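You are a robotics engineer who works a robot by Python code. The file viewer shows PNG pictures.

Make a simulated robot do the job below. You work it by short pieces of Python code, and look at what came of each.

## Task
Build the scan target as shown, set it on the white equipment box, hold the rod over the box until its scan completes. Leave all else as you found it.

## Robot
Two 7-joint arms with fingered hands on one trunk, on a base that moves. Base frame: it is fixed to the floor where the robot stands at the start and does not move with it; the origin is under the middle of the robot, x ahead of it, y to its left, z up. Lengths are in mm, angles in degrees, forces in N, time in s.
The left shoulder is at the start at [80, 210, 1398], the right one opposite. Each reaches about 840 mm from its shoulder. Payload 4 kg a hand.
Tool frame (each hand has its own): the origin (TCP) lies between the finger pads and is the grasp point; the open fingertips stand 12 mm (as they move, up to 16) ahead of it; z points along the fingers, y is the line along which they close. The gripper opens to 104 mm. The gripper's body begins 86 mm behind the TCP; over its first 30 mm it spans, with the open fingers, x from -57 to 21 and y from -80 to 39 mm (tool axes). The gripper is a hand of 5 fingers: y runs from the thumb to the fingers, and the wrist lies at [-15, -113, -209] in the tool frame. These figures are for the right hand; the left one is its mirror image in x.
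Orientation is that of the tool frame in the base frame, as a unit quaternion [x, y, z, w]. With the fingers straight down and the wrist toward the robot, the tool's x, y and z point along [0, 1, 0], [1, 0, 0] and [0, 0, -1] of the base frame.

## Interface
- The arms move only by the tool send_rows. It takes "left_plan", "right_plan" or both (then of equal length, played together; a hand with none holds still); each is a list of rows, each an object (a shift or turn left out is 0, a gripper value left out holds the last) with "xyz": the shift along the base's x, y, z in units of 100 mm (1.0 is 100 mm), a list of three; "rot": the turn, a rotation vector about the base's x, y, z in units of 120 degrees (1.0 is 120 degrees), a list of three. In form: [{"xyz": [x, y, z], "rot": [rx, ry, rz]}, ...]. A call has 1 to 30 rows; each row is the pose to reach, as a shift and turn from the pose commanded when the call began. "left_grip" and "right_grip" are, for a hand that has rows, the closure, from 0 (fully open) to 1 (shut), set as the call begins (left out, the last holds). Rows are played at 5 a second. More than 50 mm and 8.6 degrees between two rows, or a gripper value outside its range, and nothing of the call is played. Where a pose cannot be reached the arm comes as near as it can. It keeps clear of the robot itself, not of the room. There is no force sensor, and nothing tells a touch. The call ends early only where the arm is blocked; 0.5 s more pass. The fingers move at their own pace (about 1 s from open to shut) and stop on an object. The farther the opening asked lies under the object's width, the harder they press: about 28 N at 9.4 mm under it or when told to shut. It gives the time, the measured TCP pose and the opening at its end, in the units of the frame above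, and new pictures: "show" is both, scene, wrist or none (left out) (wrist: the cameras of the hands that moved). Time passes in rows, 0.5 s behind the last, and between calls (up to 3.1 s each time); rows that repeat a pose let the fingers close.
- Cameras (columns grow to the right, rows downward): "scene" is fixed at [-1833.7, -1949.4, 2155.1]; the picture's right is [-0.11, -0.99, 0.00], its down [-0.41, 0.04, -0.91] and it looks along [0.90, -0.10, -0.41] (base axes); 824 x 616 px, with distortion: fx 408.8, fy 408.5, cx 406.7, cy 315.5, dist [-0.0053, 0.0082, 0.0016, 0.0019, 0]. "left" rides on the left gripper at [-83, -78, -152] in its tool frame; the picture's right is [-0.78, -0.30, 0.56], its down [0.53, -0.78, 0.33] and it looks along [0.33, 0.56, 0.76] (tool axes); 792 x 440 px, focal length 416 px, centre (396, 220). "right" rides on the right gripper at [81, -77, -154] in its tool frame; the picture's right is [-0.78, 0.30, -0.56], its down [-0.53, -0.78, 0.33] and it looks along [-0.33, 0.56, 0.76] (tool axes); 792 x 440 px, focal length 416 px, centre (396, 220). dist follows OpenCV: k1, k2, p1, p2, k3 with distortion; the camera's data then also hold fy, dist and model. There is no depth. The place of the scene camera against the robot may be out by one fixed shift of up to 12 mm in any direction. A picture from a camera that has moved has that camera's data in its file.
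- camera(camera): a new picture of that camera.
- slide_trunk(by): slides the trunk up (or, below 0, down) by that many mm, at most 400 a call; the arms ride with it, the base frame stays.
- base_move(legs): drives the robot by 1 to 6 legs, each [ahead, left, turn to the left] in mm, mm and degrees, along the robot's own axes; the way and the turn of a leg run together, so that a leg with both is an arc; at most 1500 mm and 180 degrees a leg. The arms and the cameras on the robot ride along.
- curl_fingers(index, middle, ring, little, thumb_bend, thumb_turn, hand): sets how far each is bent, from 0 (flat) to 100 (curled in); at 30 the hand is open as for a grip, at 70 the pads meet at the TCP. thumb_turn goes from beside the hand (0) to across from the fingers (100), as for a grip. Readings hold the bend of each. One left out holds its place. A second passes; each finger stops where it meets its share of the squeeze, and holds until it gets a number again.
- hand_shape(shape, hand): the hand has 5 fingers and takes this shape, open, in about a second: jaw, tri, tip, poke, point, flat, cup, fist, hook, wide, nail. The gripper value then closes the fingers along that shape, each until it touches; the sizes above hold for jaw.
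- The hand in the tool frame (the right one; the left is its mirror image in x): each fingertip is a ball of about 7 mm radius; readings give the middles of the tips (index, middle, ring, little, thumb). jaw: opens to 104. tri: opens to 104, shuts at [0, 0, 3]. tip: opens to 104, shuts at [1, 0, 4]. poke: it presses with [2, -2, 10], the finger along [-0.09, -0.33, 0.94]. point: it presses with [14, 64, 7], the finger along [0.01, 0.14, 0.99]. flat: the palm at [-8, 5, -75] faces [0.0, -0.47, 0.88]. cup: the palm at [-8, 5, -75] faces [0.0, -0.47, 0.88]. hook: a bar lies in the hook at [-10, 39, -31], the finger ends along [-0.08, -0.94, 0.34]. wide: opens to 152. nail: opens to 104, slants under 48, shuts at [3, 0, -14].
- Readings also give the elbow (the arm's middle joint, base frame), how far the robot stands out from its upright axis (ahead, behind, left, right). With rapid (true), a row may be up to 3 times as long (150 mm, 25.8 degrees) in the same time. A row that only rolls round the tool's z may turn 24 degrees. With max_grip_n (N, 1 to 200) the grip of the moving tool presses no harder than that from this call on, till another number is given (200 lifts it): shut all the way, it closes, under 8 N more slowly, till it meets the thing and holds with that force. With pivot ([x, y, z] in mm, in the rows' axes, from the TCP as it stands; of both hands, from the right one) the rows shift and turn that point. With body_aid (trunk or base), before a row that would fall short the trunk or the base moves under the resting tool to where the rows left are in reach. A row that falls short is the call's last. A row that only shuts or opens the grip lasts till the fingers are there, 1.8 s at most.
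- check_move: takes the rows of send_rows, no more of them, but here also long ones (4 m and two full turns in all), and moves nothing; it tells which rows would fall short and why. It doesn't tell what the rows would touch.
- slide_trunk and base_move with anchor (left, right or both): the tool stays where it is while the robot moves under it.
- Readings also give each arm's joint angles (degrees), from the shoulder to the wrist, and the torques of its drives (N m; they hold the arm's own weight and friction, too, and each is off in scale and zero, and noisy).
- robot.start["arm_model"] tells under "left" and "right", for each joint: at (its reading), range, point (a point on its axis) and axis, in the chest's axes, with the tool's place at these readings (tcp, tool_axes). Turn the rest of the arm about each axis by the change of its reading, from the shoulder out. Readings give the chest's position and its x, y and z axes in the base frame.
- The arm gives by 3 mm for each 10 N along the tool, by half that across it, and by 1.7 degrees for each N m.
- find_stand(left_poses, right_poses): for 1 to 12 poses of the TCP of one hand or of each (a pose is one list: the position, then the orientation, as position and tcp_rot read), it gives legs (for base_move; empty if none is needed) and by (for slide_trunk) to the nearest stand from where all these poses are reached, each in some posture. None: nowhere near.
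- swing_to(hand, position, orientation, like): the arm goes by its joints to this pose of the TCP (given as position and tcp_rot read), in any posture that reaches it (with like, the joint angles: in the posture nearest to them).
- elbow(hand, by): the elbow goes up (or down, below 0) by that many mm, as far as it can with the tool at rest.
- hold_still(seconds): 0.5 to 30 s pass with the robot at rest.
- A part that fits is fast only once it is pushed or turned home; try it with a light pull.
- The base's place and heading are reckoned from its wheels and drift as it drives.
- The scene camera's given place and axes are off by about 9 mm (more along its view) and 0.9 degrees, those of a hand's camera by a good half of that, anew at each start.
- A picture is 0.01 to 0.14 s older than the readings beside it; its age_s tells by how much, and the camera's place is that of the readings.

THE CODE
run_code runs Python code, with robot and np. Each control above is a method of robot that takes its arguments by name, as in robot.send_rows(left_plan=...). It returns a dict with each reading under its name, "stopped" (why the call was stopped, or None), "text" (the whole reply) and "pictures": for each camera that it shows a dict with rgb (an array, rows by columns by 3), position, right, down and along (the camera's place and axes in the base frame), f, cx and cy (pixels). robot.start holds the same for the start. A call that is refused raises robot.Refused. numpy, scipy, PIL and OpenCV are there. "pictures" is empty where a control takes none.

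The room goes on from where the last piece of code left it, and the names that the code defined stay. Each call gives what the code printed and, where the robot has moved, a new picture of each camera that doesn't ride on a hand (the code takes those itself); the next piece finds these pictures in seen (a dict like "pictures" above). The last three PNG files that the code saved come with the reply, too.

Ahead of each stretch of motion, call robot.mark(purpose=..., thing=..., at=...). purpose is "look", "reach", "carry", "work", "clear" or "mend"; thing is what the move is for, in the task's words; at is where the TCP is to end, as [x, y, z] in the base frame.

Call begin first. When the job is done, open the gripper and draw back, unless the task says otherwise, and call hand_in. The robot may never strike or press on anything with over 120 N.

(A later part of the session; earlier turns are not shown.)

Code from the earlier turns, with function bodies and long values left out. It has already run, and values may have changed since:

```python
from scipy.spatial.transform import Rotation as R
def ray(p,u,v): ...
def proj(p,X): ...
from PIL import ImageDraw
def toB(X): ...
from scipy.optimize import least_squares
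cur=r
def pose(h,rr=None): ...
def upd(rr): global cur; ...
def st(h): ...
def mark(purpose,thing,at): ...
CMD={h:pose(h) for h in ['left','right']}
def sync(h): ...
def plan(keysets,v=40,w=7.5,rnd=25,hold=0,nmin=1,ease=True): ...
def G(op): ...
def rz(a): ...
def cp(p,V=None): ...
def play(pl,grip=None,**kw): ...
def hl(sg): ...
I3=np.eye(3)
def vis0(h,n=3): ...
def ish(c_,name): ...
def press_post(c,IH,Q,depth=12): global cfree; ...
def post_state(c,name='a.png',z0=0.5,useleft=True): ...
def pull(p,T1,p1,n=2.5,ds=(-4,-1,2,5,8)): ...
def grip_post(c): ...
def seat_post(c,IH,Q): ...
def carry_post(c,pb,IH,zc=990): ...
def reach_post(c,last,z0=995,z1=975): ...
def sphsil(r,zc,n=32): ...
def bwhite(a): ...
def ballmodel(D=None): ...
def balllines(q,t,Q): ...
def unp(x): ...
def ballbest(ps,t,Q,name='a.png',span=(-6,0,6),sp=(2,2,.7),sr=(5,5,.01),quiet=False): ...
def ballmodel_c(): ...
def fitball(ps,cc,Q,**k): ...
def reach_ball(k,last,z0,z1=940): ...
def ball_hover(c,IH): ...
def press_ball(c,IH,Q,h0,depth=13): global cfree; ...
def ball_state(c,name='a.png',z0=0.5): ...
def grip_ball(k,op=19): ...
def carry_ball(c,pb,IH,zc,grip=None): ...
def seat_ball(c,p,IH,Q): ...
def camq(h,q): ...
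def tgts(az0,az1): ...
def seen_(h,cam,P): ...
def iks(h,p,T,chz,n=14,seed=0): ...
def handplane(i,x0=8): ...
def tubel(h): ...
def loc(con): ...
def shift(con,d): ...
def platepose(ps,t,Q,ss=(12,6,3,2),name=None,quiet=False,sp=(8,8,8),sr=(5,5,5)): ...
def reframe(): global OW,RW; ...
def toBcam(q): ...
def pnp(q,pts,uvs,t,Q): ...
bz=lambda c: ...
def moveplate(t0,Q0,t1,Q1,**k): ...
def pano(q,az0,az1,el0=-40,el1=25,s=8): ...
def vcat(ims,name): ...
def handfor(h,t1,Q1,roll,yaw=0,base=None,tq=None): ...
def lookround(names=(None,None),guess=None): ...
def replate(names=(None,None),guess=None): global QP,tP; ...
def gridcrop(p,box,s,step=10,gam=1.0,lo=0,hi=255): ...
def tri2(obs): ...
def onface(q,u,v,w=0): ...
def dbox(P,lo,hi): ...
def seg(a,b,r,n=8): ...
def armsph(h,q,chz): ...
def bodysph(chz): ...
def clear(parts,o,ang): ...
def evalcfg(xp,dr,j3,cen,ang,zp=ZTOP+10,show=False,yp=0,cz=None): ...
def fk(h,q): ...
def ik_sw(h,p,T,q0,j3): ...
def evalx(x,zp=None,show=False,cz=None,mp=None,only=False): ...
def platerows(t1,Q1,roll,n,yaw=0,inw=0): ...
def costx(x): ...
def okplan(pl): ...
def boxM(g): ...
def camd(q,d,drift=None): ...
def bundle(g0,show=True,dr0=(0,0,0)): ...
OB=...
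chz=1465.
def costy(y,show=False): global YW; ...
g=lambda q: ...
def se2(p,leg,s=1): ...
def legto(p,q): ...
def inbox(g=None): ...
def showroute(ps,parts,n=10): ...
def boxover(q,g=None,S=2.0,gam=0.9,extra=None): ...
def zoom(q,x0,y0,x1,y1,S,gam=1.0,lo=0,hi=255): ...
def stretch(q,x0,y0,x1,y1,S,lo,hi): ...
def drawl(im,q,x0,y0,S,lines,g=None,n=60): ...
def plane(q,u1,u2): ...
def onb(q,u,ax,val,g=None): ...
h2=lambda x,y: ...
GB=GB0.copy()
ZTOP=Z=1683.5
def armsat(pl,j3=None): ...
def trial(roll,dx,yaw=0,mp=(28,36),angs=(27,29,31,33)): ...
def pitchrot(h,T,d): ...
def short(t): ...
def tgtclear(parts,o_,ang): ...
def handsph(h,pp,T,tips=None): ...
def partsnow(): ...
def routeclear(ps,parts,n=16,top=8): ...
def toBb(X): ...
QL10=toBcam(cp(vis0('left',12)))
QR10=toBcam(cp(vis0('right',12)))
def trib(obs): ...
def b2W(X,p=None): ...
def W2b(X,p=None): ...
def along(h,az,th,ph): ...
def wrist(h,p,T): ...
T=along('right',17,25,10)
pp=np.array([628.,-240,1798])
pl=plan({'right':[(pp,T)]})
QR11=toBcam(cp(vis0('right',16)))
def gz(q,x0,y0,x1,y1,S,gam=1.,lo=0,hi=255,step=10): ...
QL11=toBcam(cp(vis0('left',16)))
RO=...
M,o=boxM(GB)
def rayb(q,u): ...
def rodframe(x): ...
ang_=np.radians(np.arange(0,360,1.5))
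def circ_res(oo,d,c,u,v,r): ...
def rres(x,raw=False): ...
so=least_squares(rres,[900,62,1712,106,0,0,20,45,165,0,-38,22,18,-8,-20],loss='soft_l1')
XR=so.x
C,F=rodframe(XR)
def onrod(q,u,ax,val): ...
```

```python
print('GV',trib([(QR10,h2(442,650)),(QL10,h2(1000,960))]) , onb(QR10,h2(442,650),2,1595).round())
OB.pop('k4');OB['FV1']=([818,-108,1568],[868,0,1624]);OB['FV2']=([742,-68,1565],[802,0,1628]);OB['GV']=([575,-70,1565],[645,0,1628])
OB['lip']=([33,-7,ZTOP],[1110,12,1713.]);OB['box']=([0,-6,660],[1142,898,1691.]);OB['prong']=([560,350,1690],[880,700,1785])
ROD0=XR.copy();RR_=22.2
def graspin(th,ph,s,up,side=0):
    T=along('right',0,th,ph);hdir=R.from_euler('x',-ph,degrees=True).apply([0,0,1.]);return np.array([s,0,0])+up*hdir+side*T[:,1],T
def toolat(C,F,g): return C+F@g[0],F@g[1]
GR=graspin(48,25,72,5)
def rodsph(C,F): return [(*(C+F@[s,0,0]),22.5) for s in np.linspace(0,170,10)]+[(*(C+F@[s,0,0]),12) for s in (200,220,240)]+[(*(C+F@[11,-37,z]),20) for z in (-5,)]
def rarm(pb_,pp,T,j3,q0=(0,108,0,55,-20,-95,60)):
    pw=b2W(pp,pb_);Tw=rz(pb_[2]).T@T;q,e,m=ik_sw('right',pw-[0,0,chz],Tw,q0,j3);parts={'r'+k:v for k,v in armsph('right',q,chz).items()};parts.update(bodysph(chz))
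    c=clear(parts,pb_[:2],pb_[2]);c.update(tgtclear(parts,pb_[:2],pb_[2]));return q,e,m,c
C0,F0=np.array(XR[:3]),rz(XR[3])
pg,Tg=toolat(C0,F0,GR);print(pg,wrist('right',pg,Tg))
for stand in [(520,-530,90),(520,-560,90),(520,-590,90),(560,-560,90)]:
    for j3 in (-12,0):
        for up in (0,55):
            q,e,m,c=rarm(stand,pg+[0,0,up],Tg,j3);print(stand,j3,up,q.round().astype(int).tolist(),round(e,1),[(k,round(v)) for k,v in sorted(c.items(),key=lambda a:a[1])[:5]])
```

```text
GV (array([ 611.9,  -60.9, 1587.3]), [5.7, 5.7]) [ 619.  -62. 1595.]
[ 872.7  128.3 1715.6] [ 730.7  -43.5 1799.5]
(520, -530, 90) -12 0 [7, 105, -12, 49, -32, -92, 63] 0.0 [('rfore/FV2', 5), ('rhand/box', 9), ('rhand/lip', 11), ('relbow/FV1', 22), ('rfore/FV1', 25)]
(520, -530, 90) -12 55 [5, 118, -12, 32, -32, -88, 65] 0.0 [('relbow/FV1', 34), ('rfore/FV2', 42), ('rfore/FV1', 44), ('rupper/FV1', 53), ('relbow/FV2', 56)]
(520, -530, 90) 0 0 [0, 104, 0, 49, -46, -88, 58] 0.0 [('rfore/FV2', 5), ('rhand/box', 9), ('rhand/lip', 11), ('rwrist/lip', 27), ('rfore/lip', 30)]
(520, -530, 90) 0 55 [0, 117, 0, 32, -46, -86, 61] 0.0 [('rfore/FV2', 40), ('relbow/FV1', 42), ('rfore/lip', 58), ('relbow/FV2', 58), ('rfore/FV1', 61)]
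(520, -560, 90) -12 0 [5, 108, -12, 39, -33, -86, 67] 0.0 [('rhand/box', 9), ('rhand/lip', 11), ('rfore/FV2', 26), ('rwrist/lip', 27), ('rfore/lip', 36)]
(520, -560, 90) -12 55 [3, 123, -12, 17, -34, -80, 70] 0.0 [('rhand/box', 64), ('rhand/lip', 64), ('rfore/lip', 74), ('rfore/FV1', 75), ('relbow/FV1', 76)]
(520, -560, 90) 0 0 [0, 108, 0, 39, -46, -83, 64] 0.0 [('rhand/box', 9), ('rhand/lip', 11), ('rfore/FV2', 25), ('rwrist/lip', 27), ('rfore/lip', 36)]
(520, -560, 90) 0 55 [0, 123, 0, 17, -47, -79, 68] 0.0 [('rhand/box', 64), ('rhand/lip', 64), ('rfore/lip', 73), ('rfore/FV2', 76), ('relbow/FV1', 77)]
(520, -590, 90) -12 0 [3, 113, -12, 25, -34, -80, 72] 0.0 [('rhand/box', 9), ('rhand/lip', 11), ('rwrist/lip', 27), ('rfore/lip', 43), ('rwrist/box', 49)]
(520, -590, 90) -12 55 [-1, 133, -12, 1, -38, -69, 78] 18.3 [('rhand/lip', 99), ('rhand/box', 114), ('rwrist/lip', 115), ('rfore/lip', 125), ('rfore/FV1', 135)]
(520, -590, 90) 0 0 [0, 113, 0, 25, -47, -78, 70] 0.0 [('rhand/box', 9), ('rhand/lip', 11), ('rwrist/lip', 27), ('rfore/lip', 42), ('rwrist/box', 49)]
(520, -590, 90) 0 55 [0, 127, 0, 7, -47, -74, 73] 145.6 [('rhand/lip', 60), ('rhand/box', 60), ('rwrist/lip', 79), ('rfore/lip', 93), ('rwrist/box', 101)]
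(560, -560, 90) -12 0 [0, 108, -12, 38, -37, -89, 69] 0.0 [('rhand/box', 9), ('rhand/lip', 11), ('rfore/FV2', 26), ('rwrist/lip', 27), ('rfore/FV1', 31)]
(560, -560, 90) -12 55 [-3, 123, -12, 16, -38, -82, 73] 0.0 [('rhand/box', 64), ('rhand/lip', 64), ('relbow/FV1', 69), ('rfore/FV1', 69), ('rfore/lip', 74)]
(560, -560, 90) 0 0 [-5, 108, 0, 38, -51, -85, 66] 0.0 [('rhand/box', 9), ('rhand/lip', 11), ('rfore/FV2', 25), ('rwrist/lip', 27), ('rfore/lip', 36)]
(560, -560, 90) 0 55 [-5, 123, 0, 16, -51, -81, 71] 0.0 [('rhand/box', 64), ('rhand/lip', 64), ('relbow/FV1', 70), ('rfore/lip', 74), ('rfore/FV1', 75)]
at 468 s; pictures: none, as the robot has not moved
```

```python
LENS=np.array([11,-37,-23.])
def scanpose(lens,az,roll,pitch,g=None):
    F=rz(az)@R.from_euler('xy',[-roll,-pitch],degrees=True).as_matrix();C=np.array(lens,float)-F@LENS;return (C,F)+toolat(C,F,g or GR)
for lens,az,roll,pitch in [((480,130,1816),122,14,4),((480,130,1826),122,17,5),((480,110,1826),125,17,5),((490,120,1830),130,18,6)]:
    C,F,pp,T=scanpose(lens,az,roll,pitch);w=wrist('right',pp,T)
    rs=np.array(rodsph(C,F));ct=tgtclear({'rod':rs},np.zeros(2),0)
    print(lens,az,'tilt %.0f'%np.degrees(np.arccos(F[2,2])),'wrist',w.round(),'tcp',pp.round(),{k:round(v) for k,v in ct.items()})
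    for db in (440,460,480):
        stand=(w[0]-209,w[1]-db,90);q,e,m,c=rarm(stand,pp,T,-5);print('   ',np.round(stand),q.round().astype(int).tolist(),round(e,1),[(k,round(v)) for k,v in sorted(c.items(),key=lambda a:a[1])[:5]])
```

```text
(480, 130, 1816) 122 tilt 15 wrist [ 340.  -68. 1869.] tcp [ 411.  157. 1837.] {'rod/tgt': 65}
    [ 131. -508.   90.] [3, 116, -5, 43, -21, -75, 46] 0.0 [('relbow/k2', 17), ('rfore/k2', 19), ('rupper/k2', 28), ('relbow/k1', 42), ('rfore/k1', 57)]
    [ 131. -528.   90.] [2, 118, -5, 37, -22, -71, 48] 0.0 [('rfore/k2', 36), ('relbow/k2', 40), ('rupper/k2', 51), ('relbow/k1', 64), ('rfore/lip', 74)]
    [ 131. -548.   90.] [2, 120, -5, 29, -23, -66, 50] 0.0 [('rfore/k2', 55), ('relbow/k2', 65), ('rupper/k2', 76), ('rhand/tgt', 77), ('rfore/lip', 86)]
(480, 130, 1826) 122 tilt 18 wrist [ 337.  -70. 1865.] tcp [ 410.  156. 1846.] {'rod/tgt': 67}
    [ 128. -510.   90.] [3, 115, -5, 45, -22, -73, 46] 0.0 [('relbow/k2', 17), ('rfore/k2', 19), ('rupper/k2', 28), ('relbow/k1', 42), ('rfore/k1', 56)]
    [ 128. -530.   90.] [2, 117, -5, 38, -23, -68, 47] 0.0 [('rfore/k2', 35), ('relbow/k2', 39), ('rupper/k2', 51), ('relbow/k1', 63), ('rfore/k1', 72)]
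    [ 128. -550.   90.] [2, 119, -5, 31, -24, -64, 50] 0.0 [('rfore/k2', 54), ('relbow/k2', 64), ('rupper/k2', 76), ('rhand/tgt', 78), ('rfore/lip', 85)]
(480, 110, 1826) 125 tilt 18 wrist [ 348.  -97. 1865.] tcp [ 409.  133. 1846.] {'rod/tgt': 51}
    [ 139. -537.   90.] [3, 115, -5, 45, -19, -72, 45] 0.0 [('rfore/k2', 38), ('relbow/k2', 42), ('rupper/k2', 52), ('relbow/k1', 71), ('relbow/k3', 79)]
    [ 139. -557.   90.] [2, 117, -5, 38, -20, -68, 46] 0.0 [('rfore/k2', 55), ('relbow/k2', 66), ('rupper/k2', 76), ('rhand/tgt', 84), ('relbow/k1', 92)]
    [ 139. -577.   90.] [2, 119, -5, 31, -21, -63, 48] 0.0 [('rfore/k2', 75), ('rhand/tgt', 84), ('relbow/k2', 90), ('rupper/k2', 100), ('rfore/lip', 108)]
(490, 120, 1830) 130 tilt 19 wrist [ 376.  -98. 1864.] tcp [ 417.  136. 1850.] {'rod/tgt': 54}
    [ 167. -538.   90.] [3, 115, -5, 45, -14, -70, 43] 0.0 [('rfore/k2', 36), ('relbow/k2', 41), ('rupper/k2', 52), ('relbow/k3', 62), ('rfore/k3', 79)]
    [ 167. -558.   90.] [2, 117, -5, 39, -15, -66, 45] 0.0 [('rfore/k2', 54), ('relbow/k2', 64), ('rupper/k2', 75), ('relbow/k3', 83), ('rfore/k3', 91)]
    [ 167. -578.   90.] [2, 119, -5, 32, -16, -61, 46] 0.0 [('rfore/k2', 73), ('relbow/k2', 89), ('rhand/tgt', 92), ('rupper/k2', 100), ('relbow/k3', 106)]
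at 468 s; pictures: none, as the robot has not moved
```

```python
GR=graspin(47,27,72,5);pg,Tg=toolat(C0,F0,GR)
robot.mark(purpose='reach',thing='rod',at=toBb(pg))
rr=upd(robot.curl_fingers(hand='right',index=45,middle=45,ring=45,little=8,thumb_bend=46,thumb_turn=100))
print(cur['right_opening'],cur['right_bend'],cur['right_fingertips'],cur['right_shape'])
for t in cur['right_fingertips']: print((GR[0]+GR[1]@np.array(t)).round(1))
QL12=toBcam(cp(vis0('left',12)));QR12=toBcam(cp(vis0('right',8)))
gz(QL12,500,10,720,190,6,0.6).save('a.png');zoom(QR12,0,0,792,440,2).save('b.png')
```

```text
63.2 [45.0, 45.0, 78.0, 80.0, 46.0, 100.0] [[5.9, 38.6, 3.8], [-10.9, 40.0, 4.3], [-25.6, 4.7, -26.9], [-38.4, 0.3, -36.8], [0.3, -38.8, 3.0]] fingers
[ 78.9 -31.6  23.1]
[ 67.  -38.2  13.2]
[34.9 -0.9  8.6]
[18.8  2.3  5.2]
[ 74.3  35.9 -14.9]
at 469 s; pictures: scene, a.png, b.png
```

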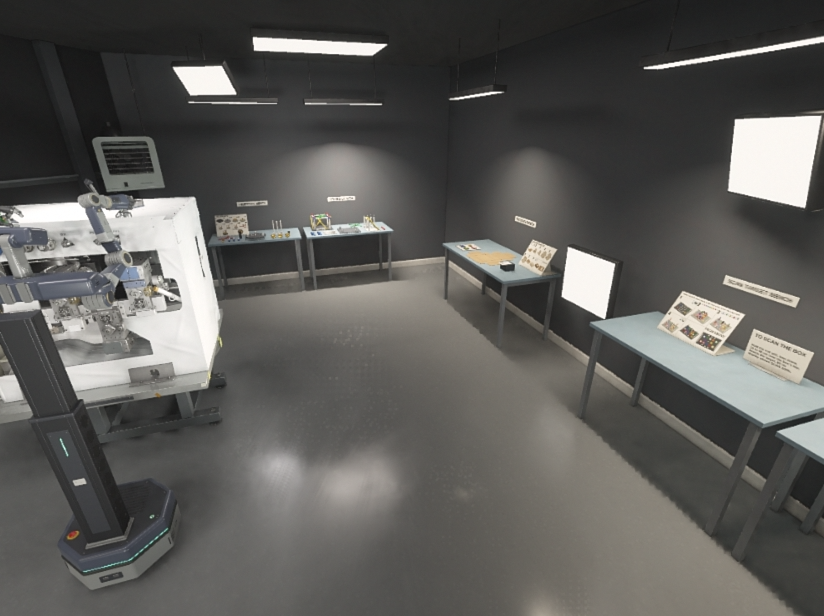

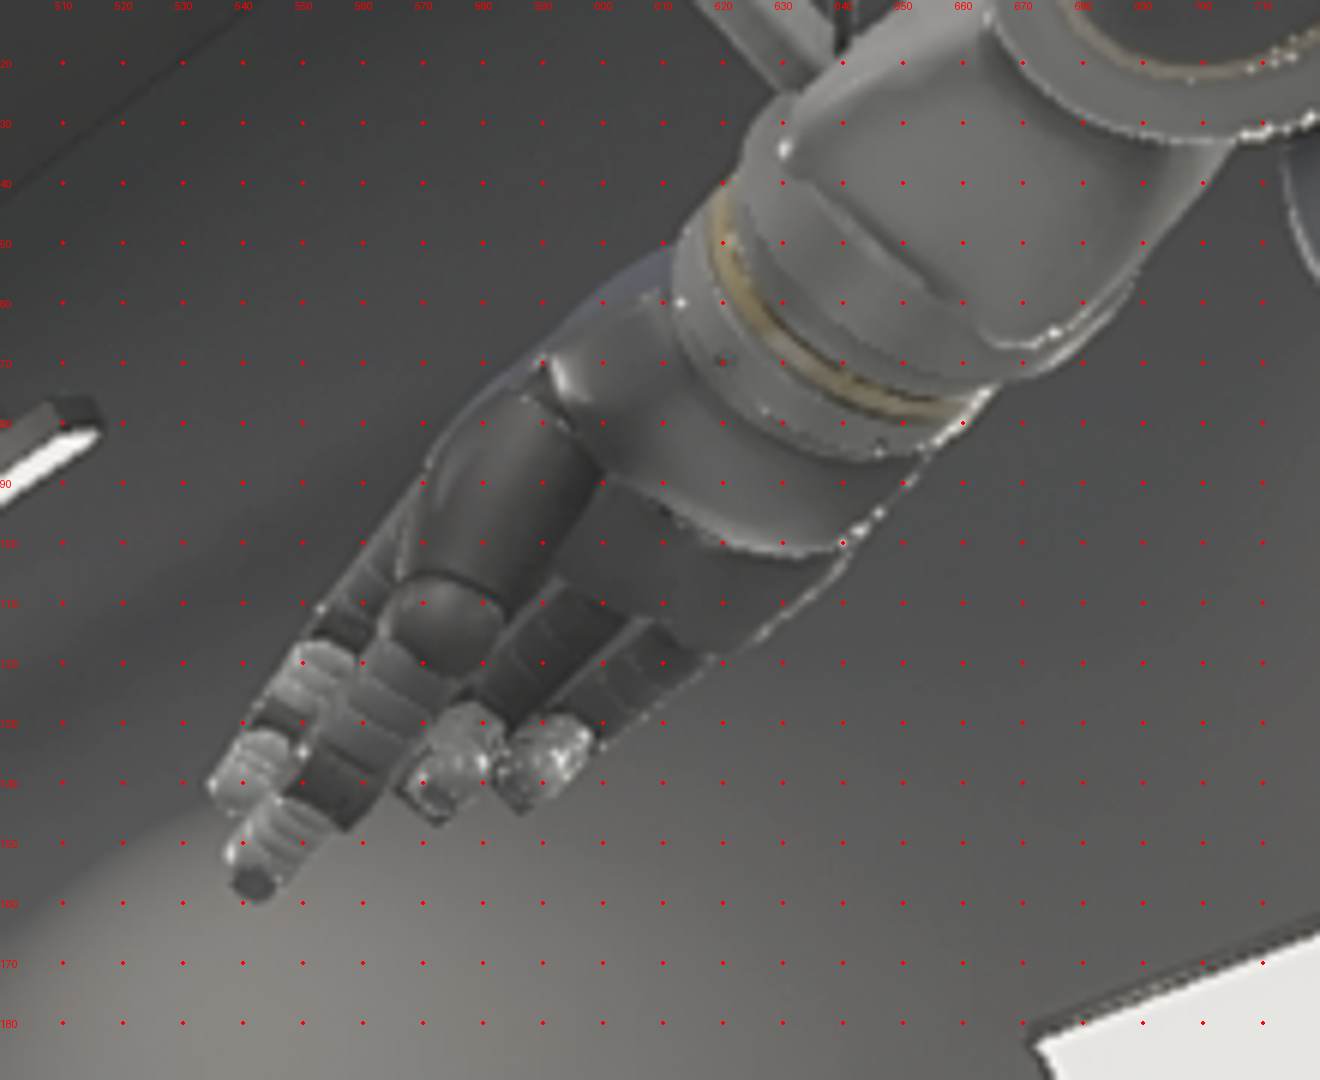

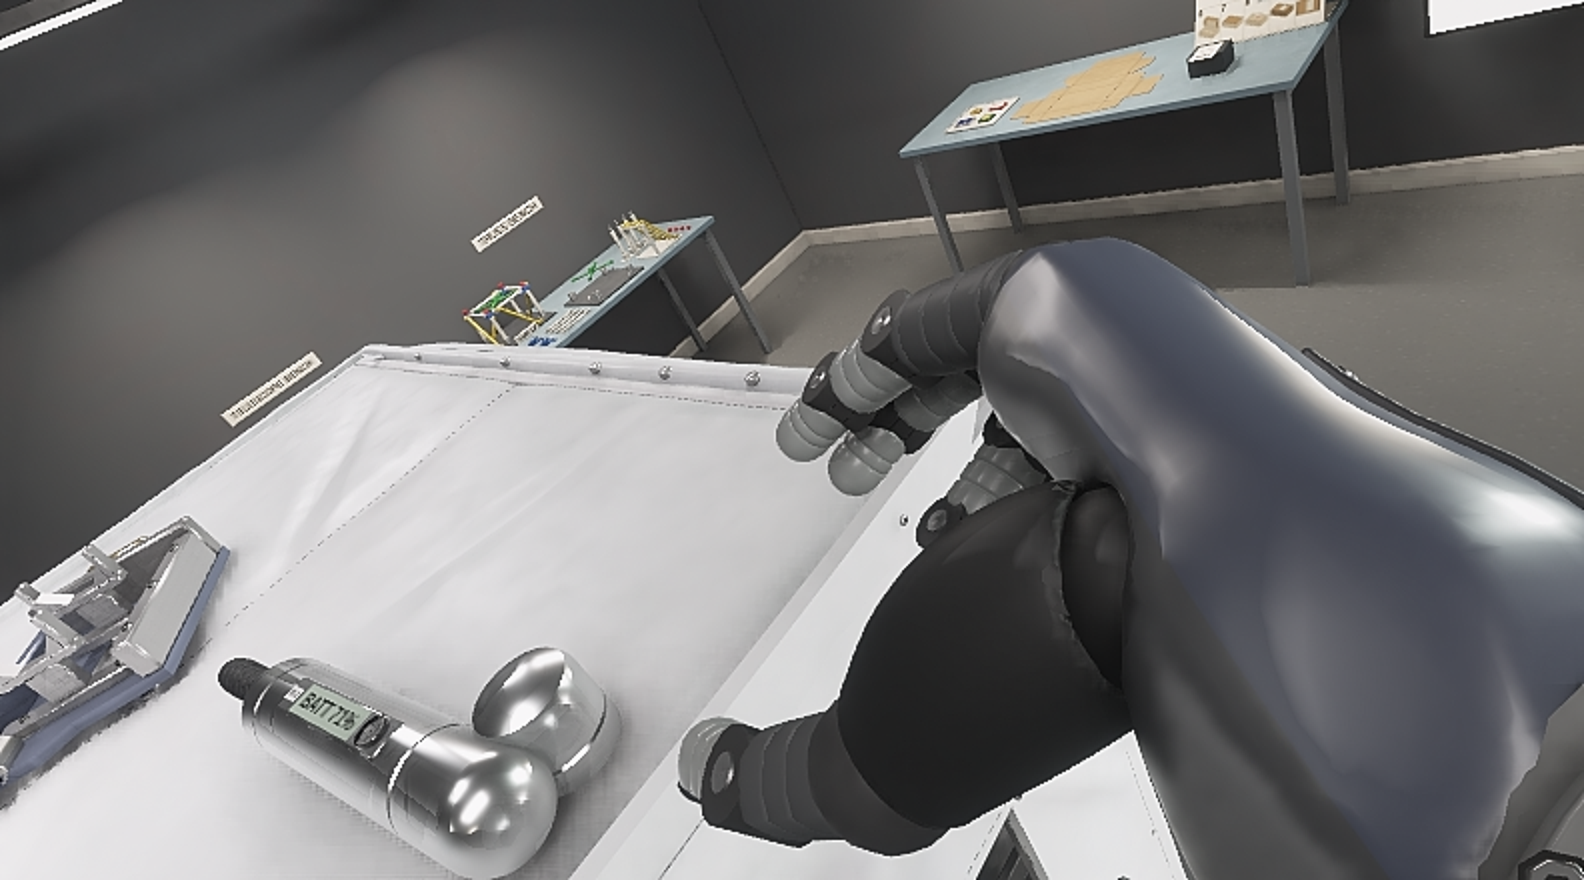

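```python
ptool=np.array(cur['right_position']);Tt=R.from_quat(cur['right_tcp_rot']).as_matrix()
def intool(q,u,y):
    oo,d=ray(q,*u);oo=(oo-ptool)@Tt;d=d@Tt;return (oo+d*(y-oo[1])/d[1]).round(1)
print((QL12['position']-ptool)@Tt)
print('thumb tip',intool(QL12,(544,154),-38.8),'index tip',intool(QL12,(540,138),38.6), 'little tip',intool(QL12,(593,135),0.3))
for u,ys in [((600,133),(25,35)),((617,121),(20,30)),((630,112),(5,15)),((640,103),(-20,0)),((650,90),(-45,-30)),((634,102),(-40,-30)),((656,84),(-55,-45)),((557,148),(-45,)),((565,139),(-45,))]:
    for y in ys:
        P=intool(QL12,u,y);print(u,P,'in rod frame',(GR[0]+GR[1]@P).round())
```

```text
[  58.5 -600.1  -81.5]
thumb tip [ -4.2 -38.8   3.2] index tip [ 6.1 38.6 -0.1] little tip [-41.8   0.3 -45.5]
(600, 133) [-51.3  25.  -51. ] in rod frame [ -0. -19.  18.]
(600, 133) [-53.   35.  -50.5] in rod frame [ -1. -29.  21.]
(617, 121) [-56.8  20.  -74.6] in rod frame [-20.  -8.  28.]
(617, 121) [-58.6  30.  -74.5] in rod frame [-22. -18.  31.]
(630, 112) [-58.7   5.  -91.4] in rod frame [-33.  10.  31.]
(630, 112) [-60.6  15.  -91.6] in rod frame [-35.   1.  34.]
(640, 103) [ -55.6  -20.  -104.8] in rod frame [-40.  38.  30.]
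(640, 103) [ -59.6    0.  -105.6] in rod frame [-44.  19.  37.]
(650, 90) [ -49.4  -45.  -119.8] in rod frame [-46.  67.  32.]
(650, 90) [ -52.3  -30.  -120.9] in rod frame [-49.  53.  38.]
(634, 102) [ -45.8  -40.  -101.4] in rod frame [-31.  57.  25.]
(634, 102) [ -47.7  -30.  -101.8] in rod frame [-32.  48.  28.]
(656, 84) [ -48.  -55. -127.] in rod frame [-50.  79.  33.]
(656, 84) [ -49.9  -45.  -127.8] in rod frame [-52.  69.  37.]
(557, 148) [-11.2 -45.  -12.6] in rod frame [ 55.  43. -15.]
(565, 139) [-11.7 -45.  -26.5] in rod frame [45. 48. -6.]
at 469 s; pictures: none, as the robot has not moved
```

```python
GR=graspin(45,27,72,6,4);pg,Tg=toolat(C0,F0,GR);pb=inbox()
stand=(520,-553,pb[2]);print(rarm(stand,pg,Tg,-8)[0].round(),sorted([(round(v),k) for k,v in rarm(stand,pg,Tg,-8)[3].items()])[:5])
sync('left');sync('right')
T=along('right',XR[3]-pb[2],34,24);w=np.array([425,-195,1850.]);pp=w-wrist('right',np.zeros(3),T);print(pp,W2b(pp,stand))
pl=plan({'right':[(pp,T)],'left':[(np.array([415.,215,1765]),CMD['left'][1])]});okplan(pl);print(len(pl['left']))
mark('reach','rod',pp);rr=play(pl);st('left');st('right');print(cur['right_bend'],cur['right_fingertips'])
parts=partsnow()
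def rodclear(parts,o_,ang,C=None,F=None):
    rs=np.array(rodsph(C0 if C is None else C,F0 if F is None else F));out={}
    for nm,s in parts.items():
        s=np.array(s);P=s[:,:3]@rz(ang).T+np.r_[o_,0];out[nm+'/rod']=(np.linalg.norm(P[:,None]-rs[None,:,:3],axis=2)-s[:,3:4]-rs[None,:,3]).min()
    return out
print(routeclear([pb,stand],parts),min(min(rodclear(parts,r[:2],r[2]).values()) for r in [se2(pb,legto(pb,stand),s) for s in np.linspace(0,1,20)]))
```

```text
[  3. 105.  -8.  45. -37. -84.  65.] [(7, 'rhand/lip'), (11, 'rhand/box'), (20, 'rwrist/lip'), (21, 'rfore/FV2'), (34, 'rfore/lip')]
[ 627.5 -309.9 1800.6] [ 845.2   66.8 1800.6]
5
left tcp [ 414.4  214.9 1768.5] rot [-39.  -47.4 -57.1] open 37.0 q [28.4, 99.1, 17.7, 71.7, 90.0, -102.1, -1.8] t 470.7
right tcp [ 628.2 -310.4 1801.1] rot [ 29.1 -55.2 -61.5] open 63.2 q [11.4, 113.5, -19.9, 55.4, -14.8, -95.3, 70.6] t 470.7
[45.0, 45.0, 54.0, 46.0, 46.0, 100.0] [[5.9, 38.6, 3.8], [-10.9, 40.0, 4.3], [-26.2, 30.9, -5.5], [-44.3, 44.1, -23.2], [0.3, -38.8, 3.0]]
[('relbow/FV1', 48), ('rfore/FV1', 55), ('rupper/FV1', 59), ('rfing/lip', 62), ('rhand/lip', 75), ('relbow/instr2', 79), ('relbow/FV2', 79), ('rfing/box', 84)] 52.82266454038455
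at 471 s; pictures: scene
```

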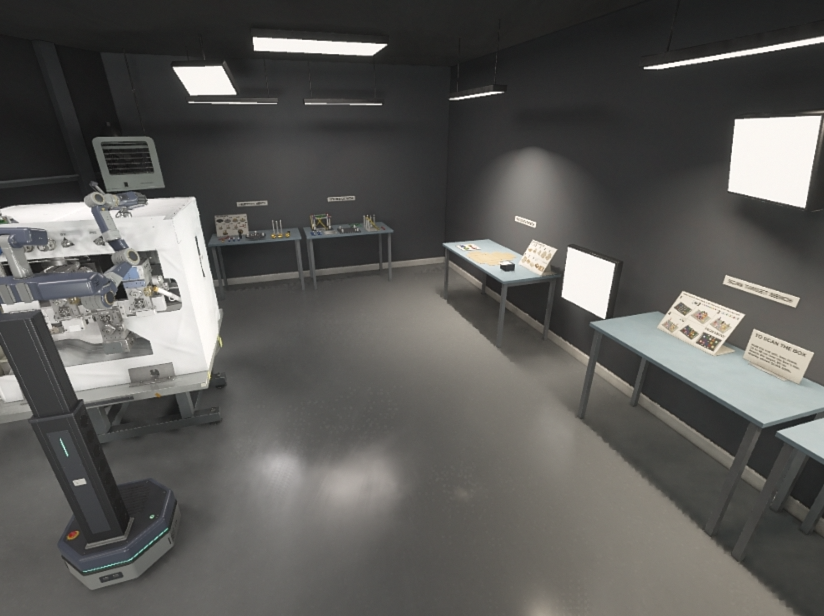

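```python
for j3 in (-20,-30): r_=rarm(stand,pg,Tg,j3);print(r_[0].round(),sorted([(round(v),k) for k,v in r_[3].items()])[:6])
robot.mark(purpose='reach',thing='rod',at=toBb(W2b(pose('right')[0],stand)))
rr=upd(robot.base_move(legs=[legto(inbox(),stand)]));reframe();print(rr['stopped'],inbox(),cur['right_bend'],cur['right_fingertips'])
QL13=toBcam(cp(vis0('left',16)));QR13=toBcam(cp(vis0('right',16)))
def rodover(q,x,S=2,box=(0,0,792,440),gam=1.,g=None):
    im=zoom(q,*box,S,gam);d=ImageDraw.Draw(im);C,F=rodframe(x);M,o=boxM(GB if g is None else g);r,s1,s2,sd,yd,rd,zt,zg,zb=x[6:15]
    aa=np.radians(np.arange(0,360,6));pts=[(s,r*np.cos(a),r*np.sin(a)) for s in (s1,s2) for a in aa]+[(sd+rd*np.cos(a),yd+rd*np.sin(a),z) for z in (zt,zg) for a in aa]+[(s,0,r+1) for s in np.arange(0,185,5)]
    for P in pts:
        X=o+M@(C+F@P)
        if (X-q['position'])@q['along']>20: u=(np.ravel(proj(q,X))-box[:2]+.5)*S-.5;d.ellipse([u[0]-1,u[1]-1,u[0]+1,u[1]+1],fill=(255,0,0))
    return im
rodover(QR13,XR).save('a.png');rodover(QL13,XR).save('b.png')
```

```text
[  9. 106. -20.  45. -24. -87.  70.] [(7, 'rhand/lip'), (11, 'rhand/box'), (20, 'rfore/FV1'), (20, 'rwrist/lip'), (26, 'rfore/FV2'), (35, 'rfore/lip')]
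[ 13. 108. -30.  45. -12. -88.  74.] [(7, 'rhand/lip'), (11, 'rhand/box'), (14, 'rfore/FV1'), (20, 'rwrist/lip'), (32, 'rfore/FV2'), (37, 'rfore/lip')]
None [ 518.8 -550.7   88.7] [45.0, 45.0, 45.0, 9.0, 45.0, 100.0] [[5.9, 38.6, 3.8], [-10.9, 40.0, 4.3], [-27.3, 40.5, -0.3], [-50.2, 72.4, -30.9], [-1.4, -39.0, 2.9]]
at 473 s; pictures: scene, a.png, b.png
```

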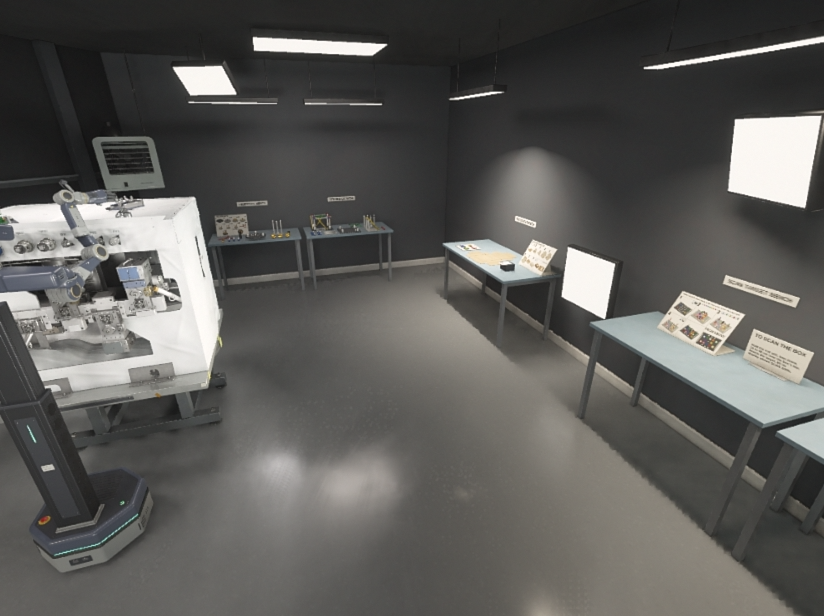

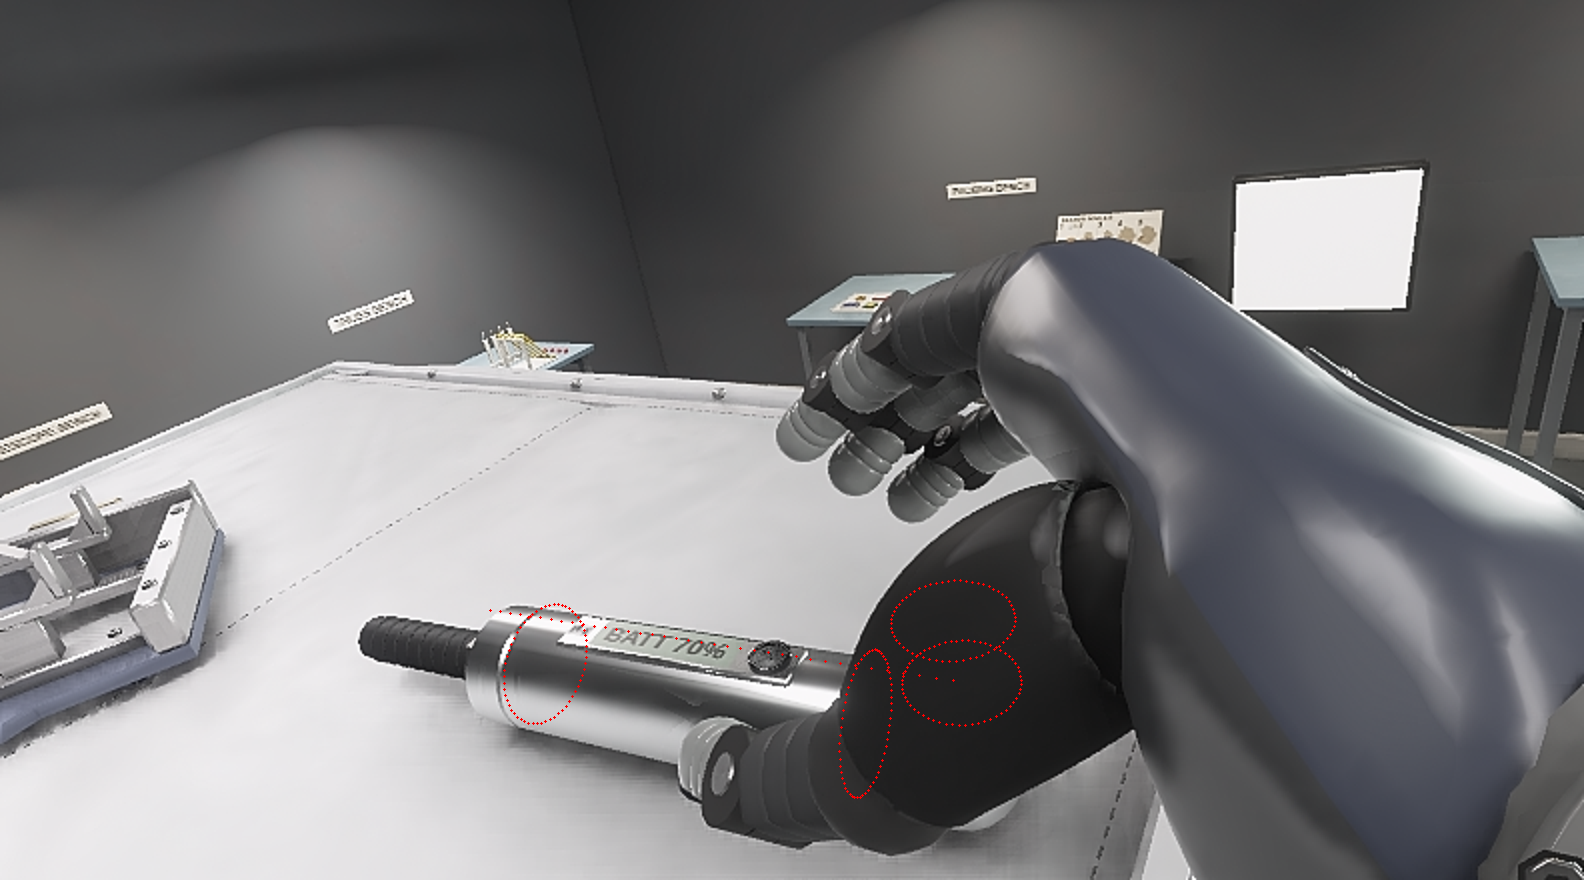

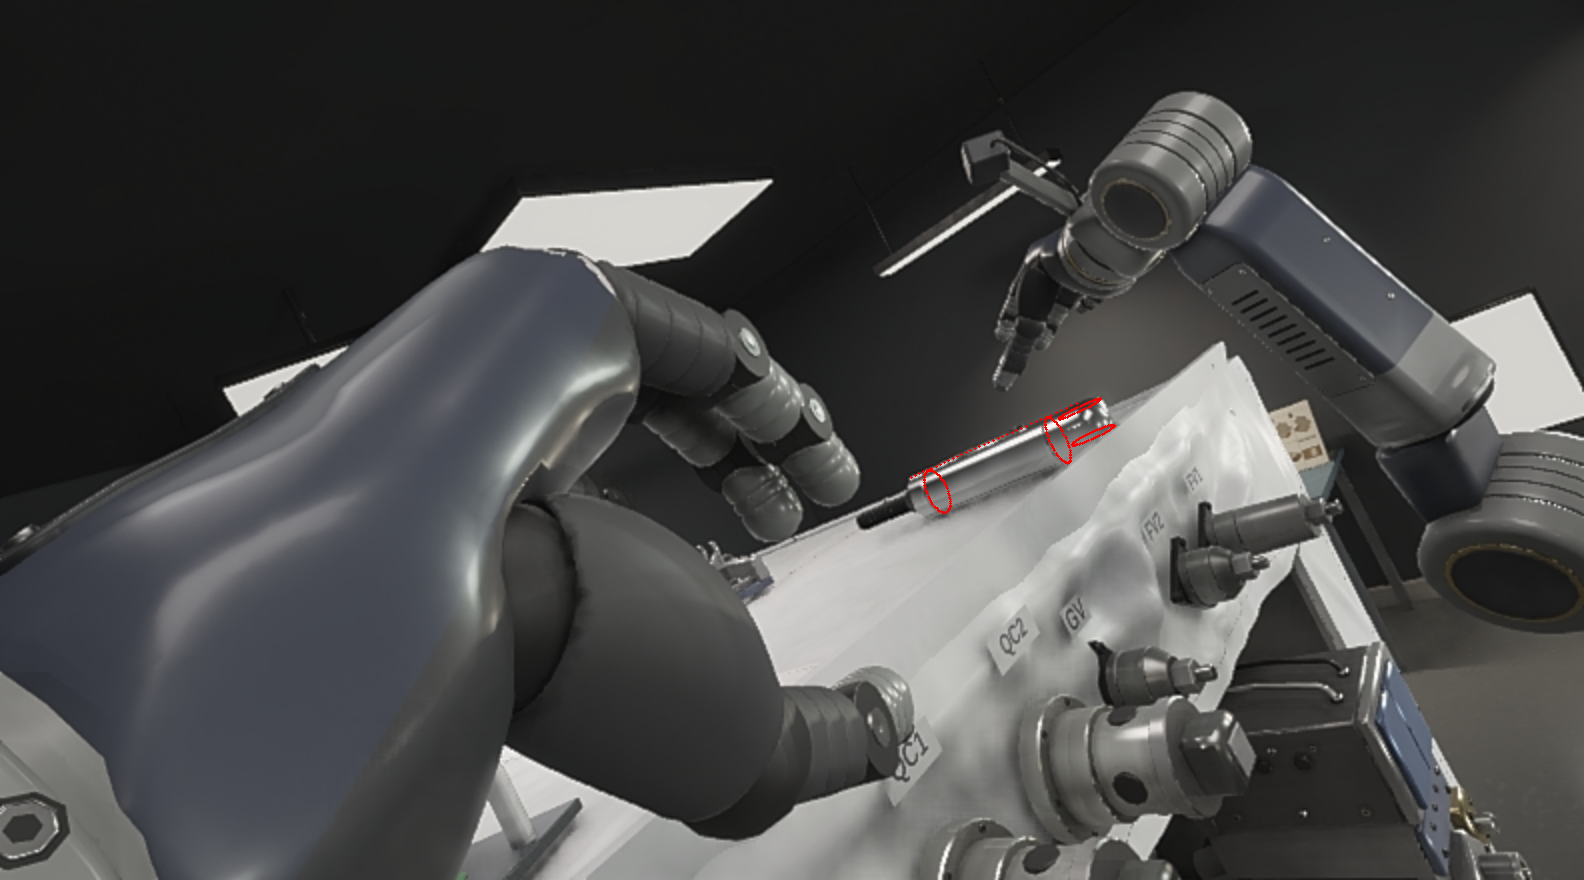

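```python
im=zoom(QL13,480,20,792,330,4,0.7);d=ImageDraw.Draw(im)
for k,v in armsph('right',np.array(cur['right_joint angles']),chz).items():
    if k in('fore','elbow','wrist','hand'):
        for s in v:
            X=toB(s[:3]);z=(X-QL13['position'])@QL13['along'];u=(np.ravel(proj(QL13,X))-[480,20]+.5)*4;r=s[3]/z*416*4
            d.ellipse([u[0]-r,u[1]-r,u[0]+r,u[1]+r],outline=(255,0,0) if k!='hand' else (0,255,0))
M,o=boxM(GB)
for P in [(842,-104,1597),(772,-63,1594),(612,-61,1590),(510,-84,1597)]:
    u=(np.ravel(proj(QL13,o+M@P))-[480,20]+.5)*4;d.ellipse([u[0]-3,u[1]-3,u[0]+3,u[1]+3],fill=(0,200,255))
im.save('a.png')
gz(QR13,170,290,430,400,6,1.3).save('b.png');gz(QL13,420,190,570,275,10).save('c.png')
```

```text
at 473 s; pictures: a.png, b.png, c.png
```

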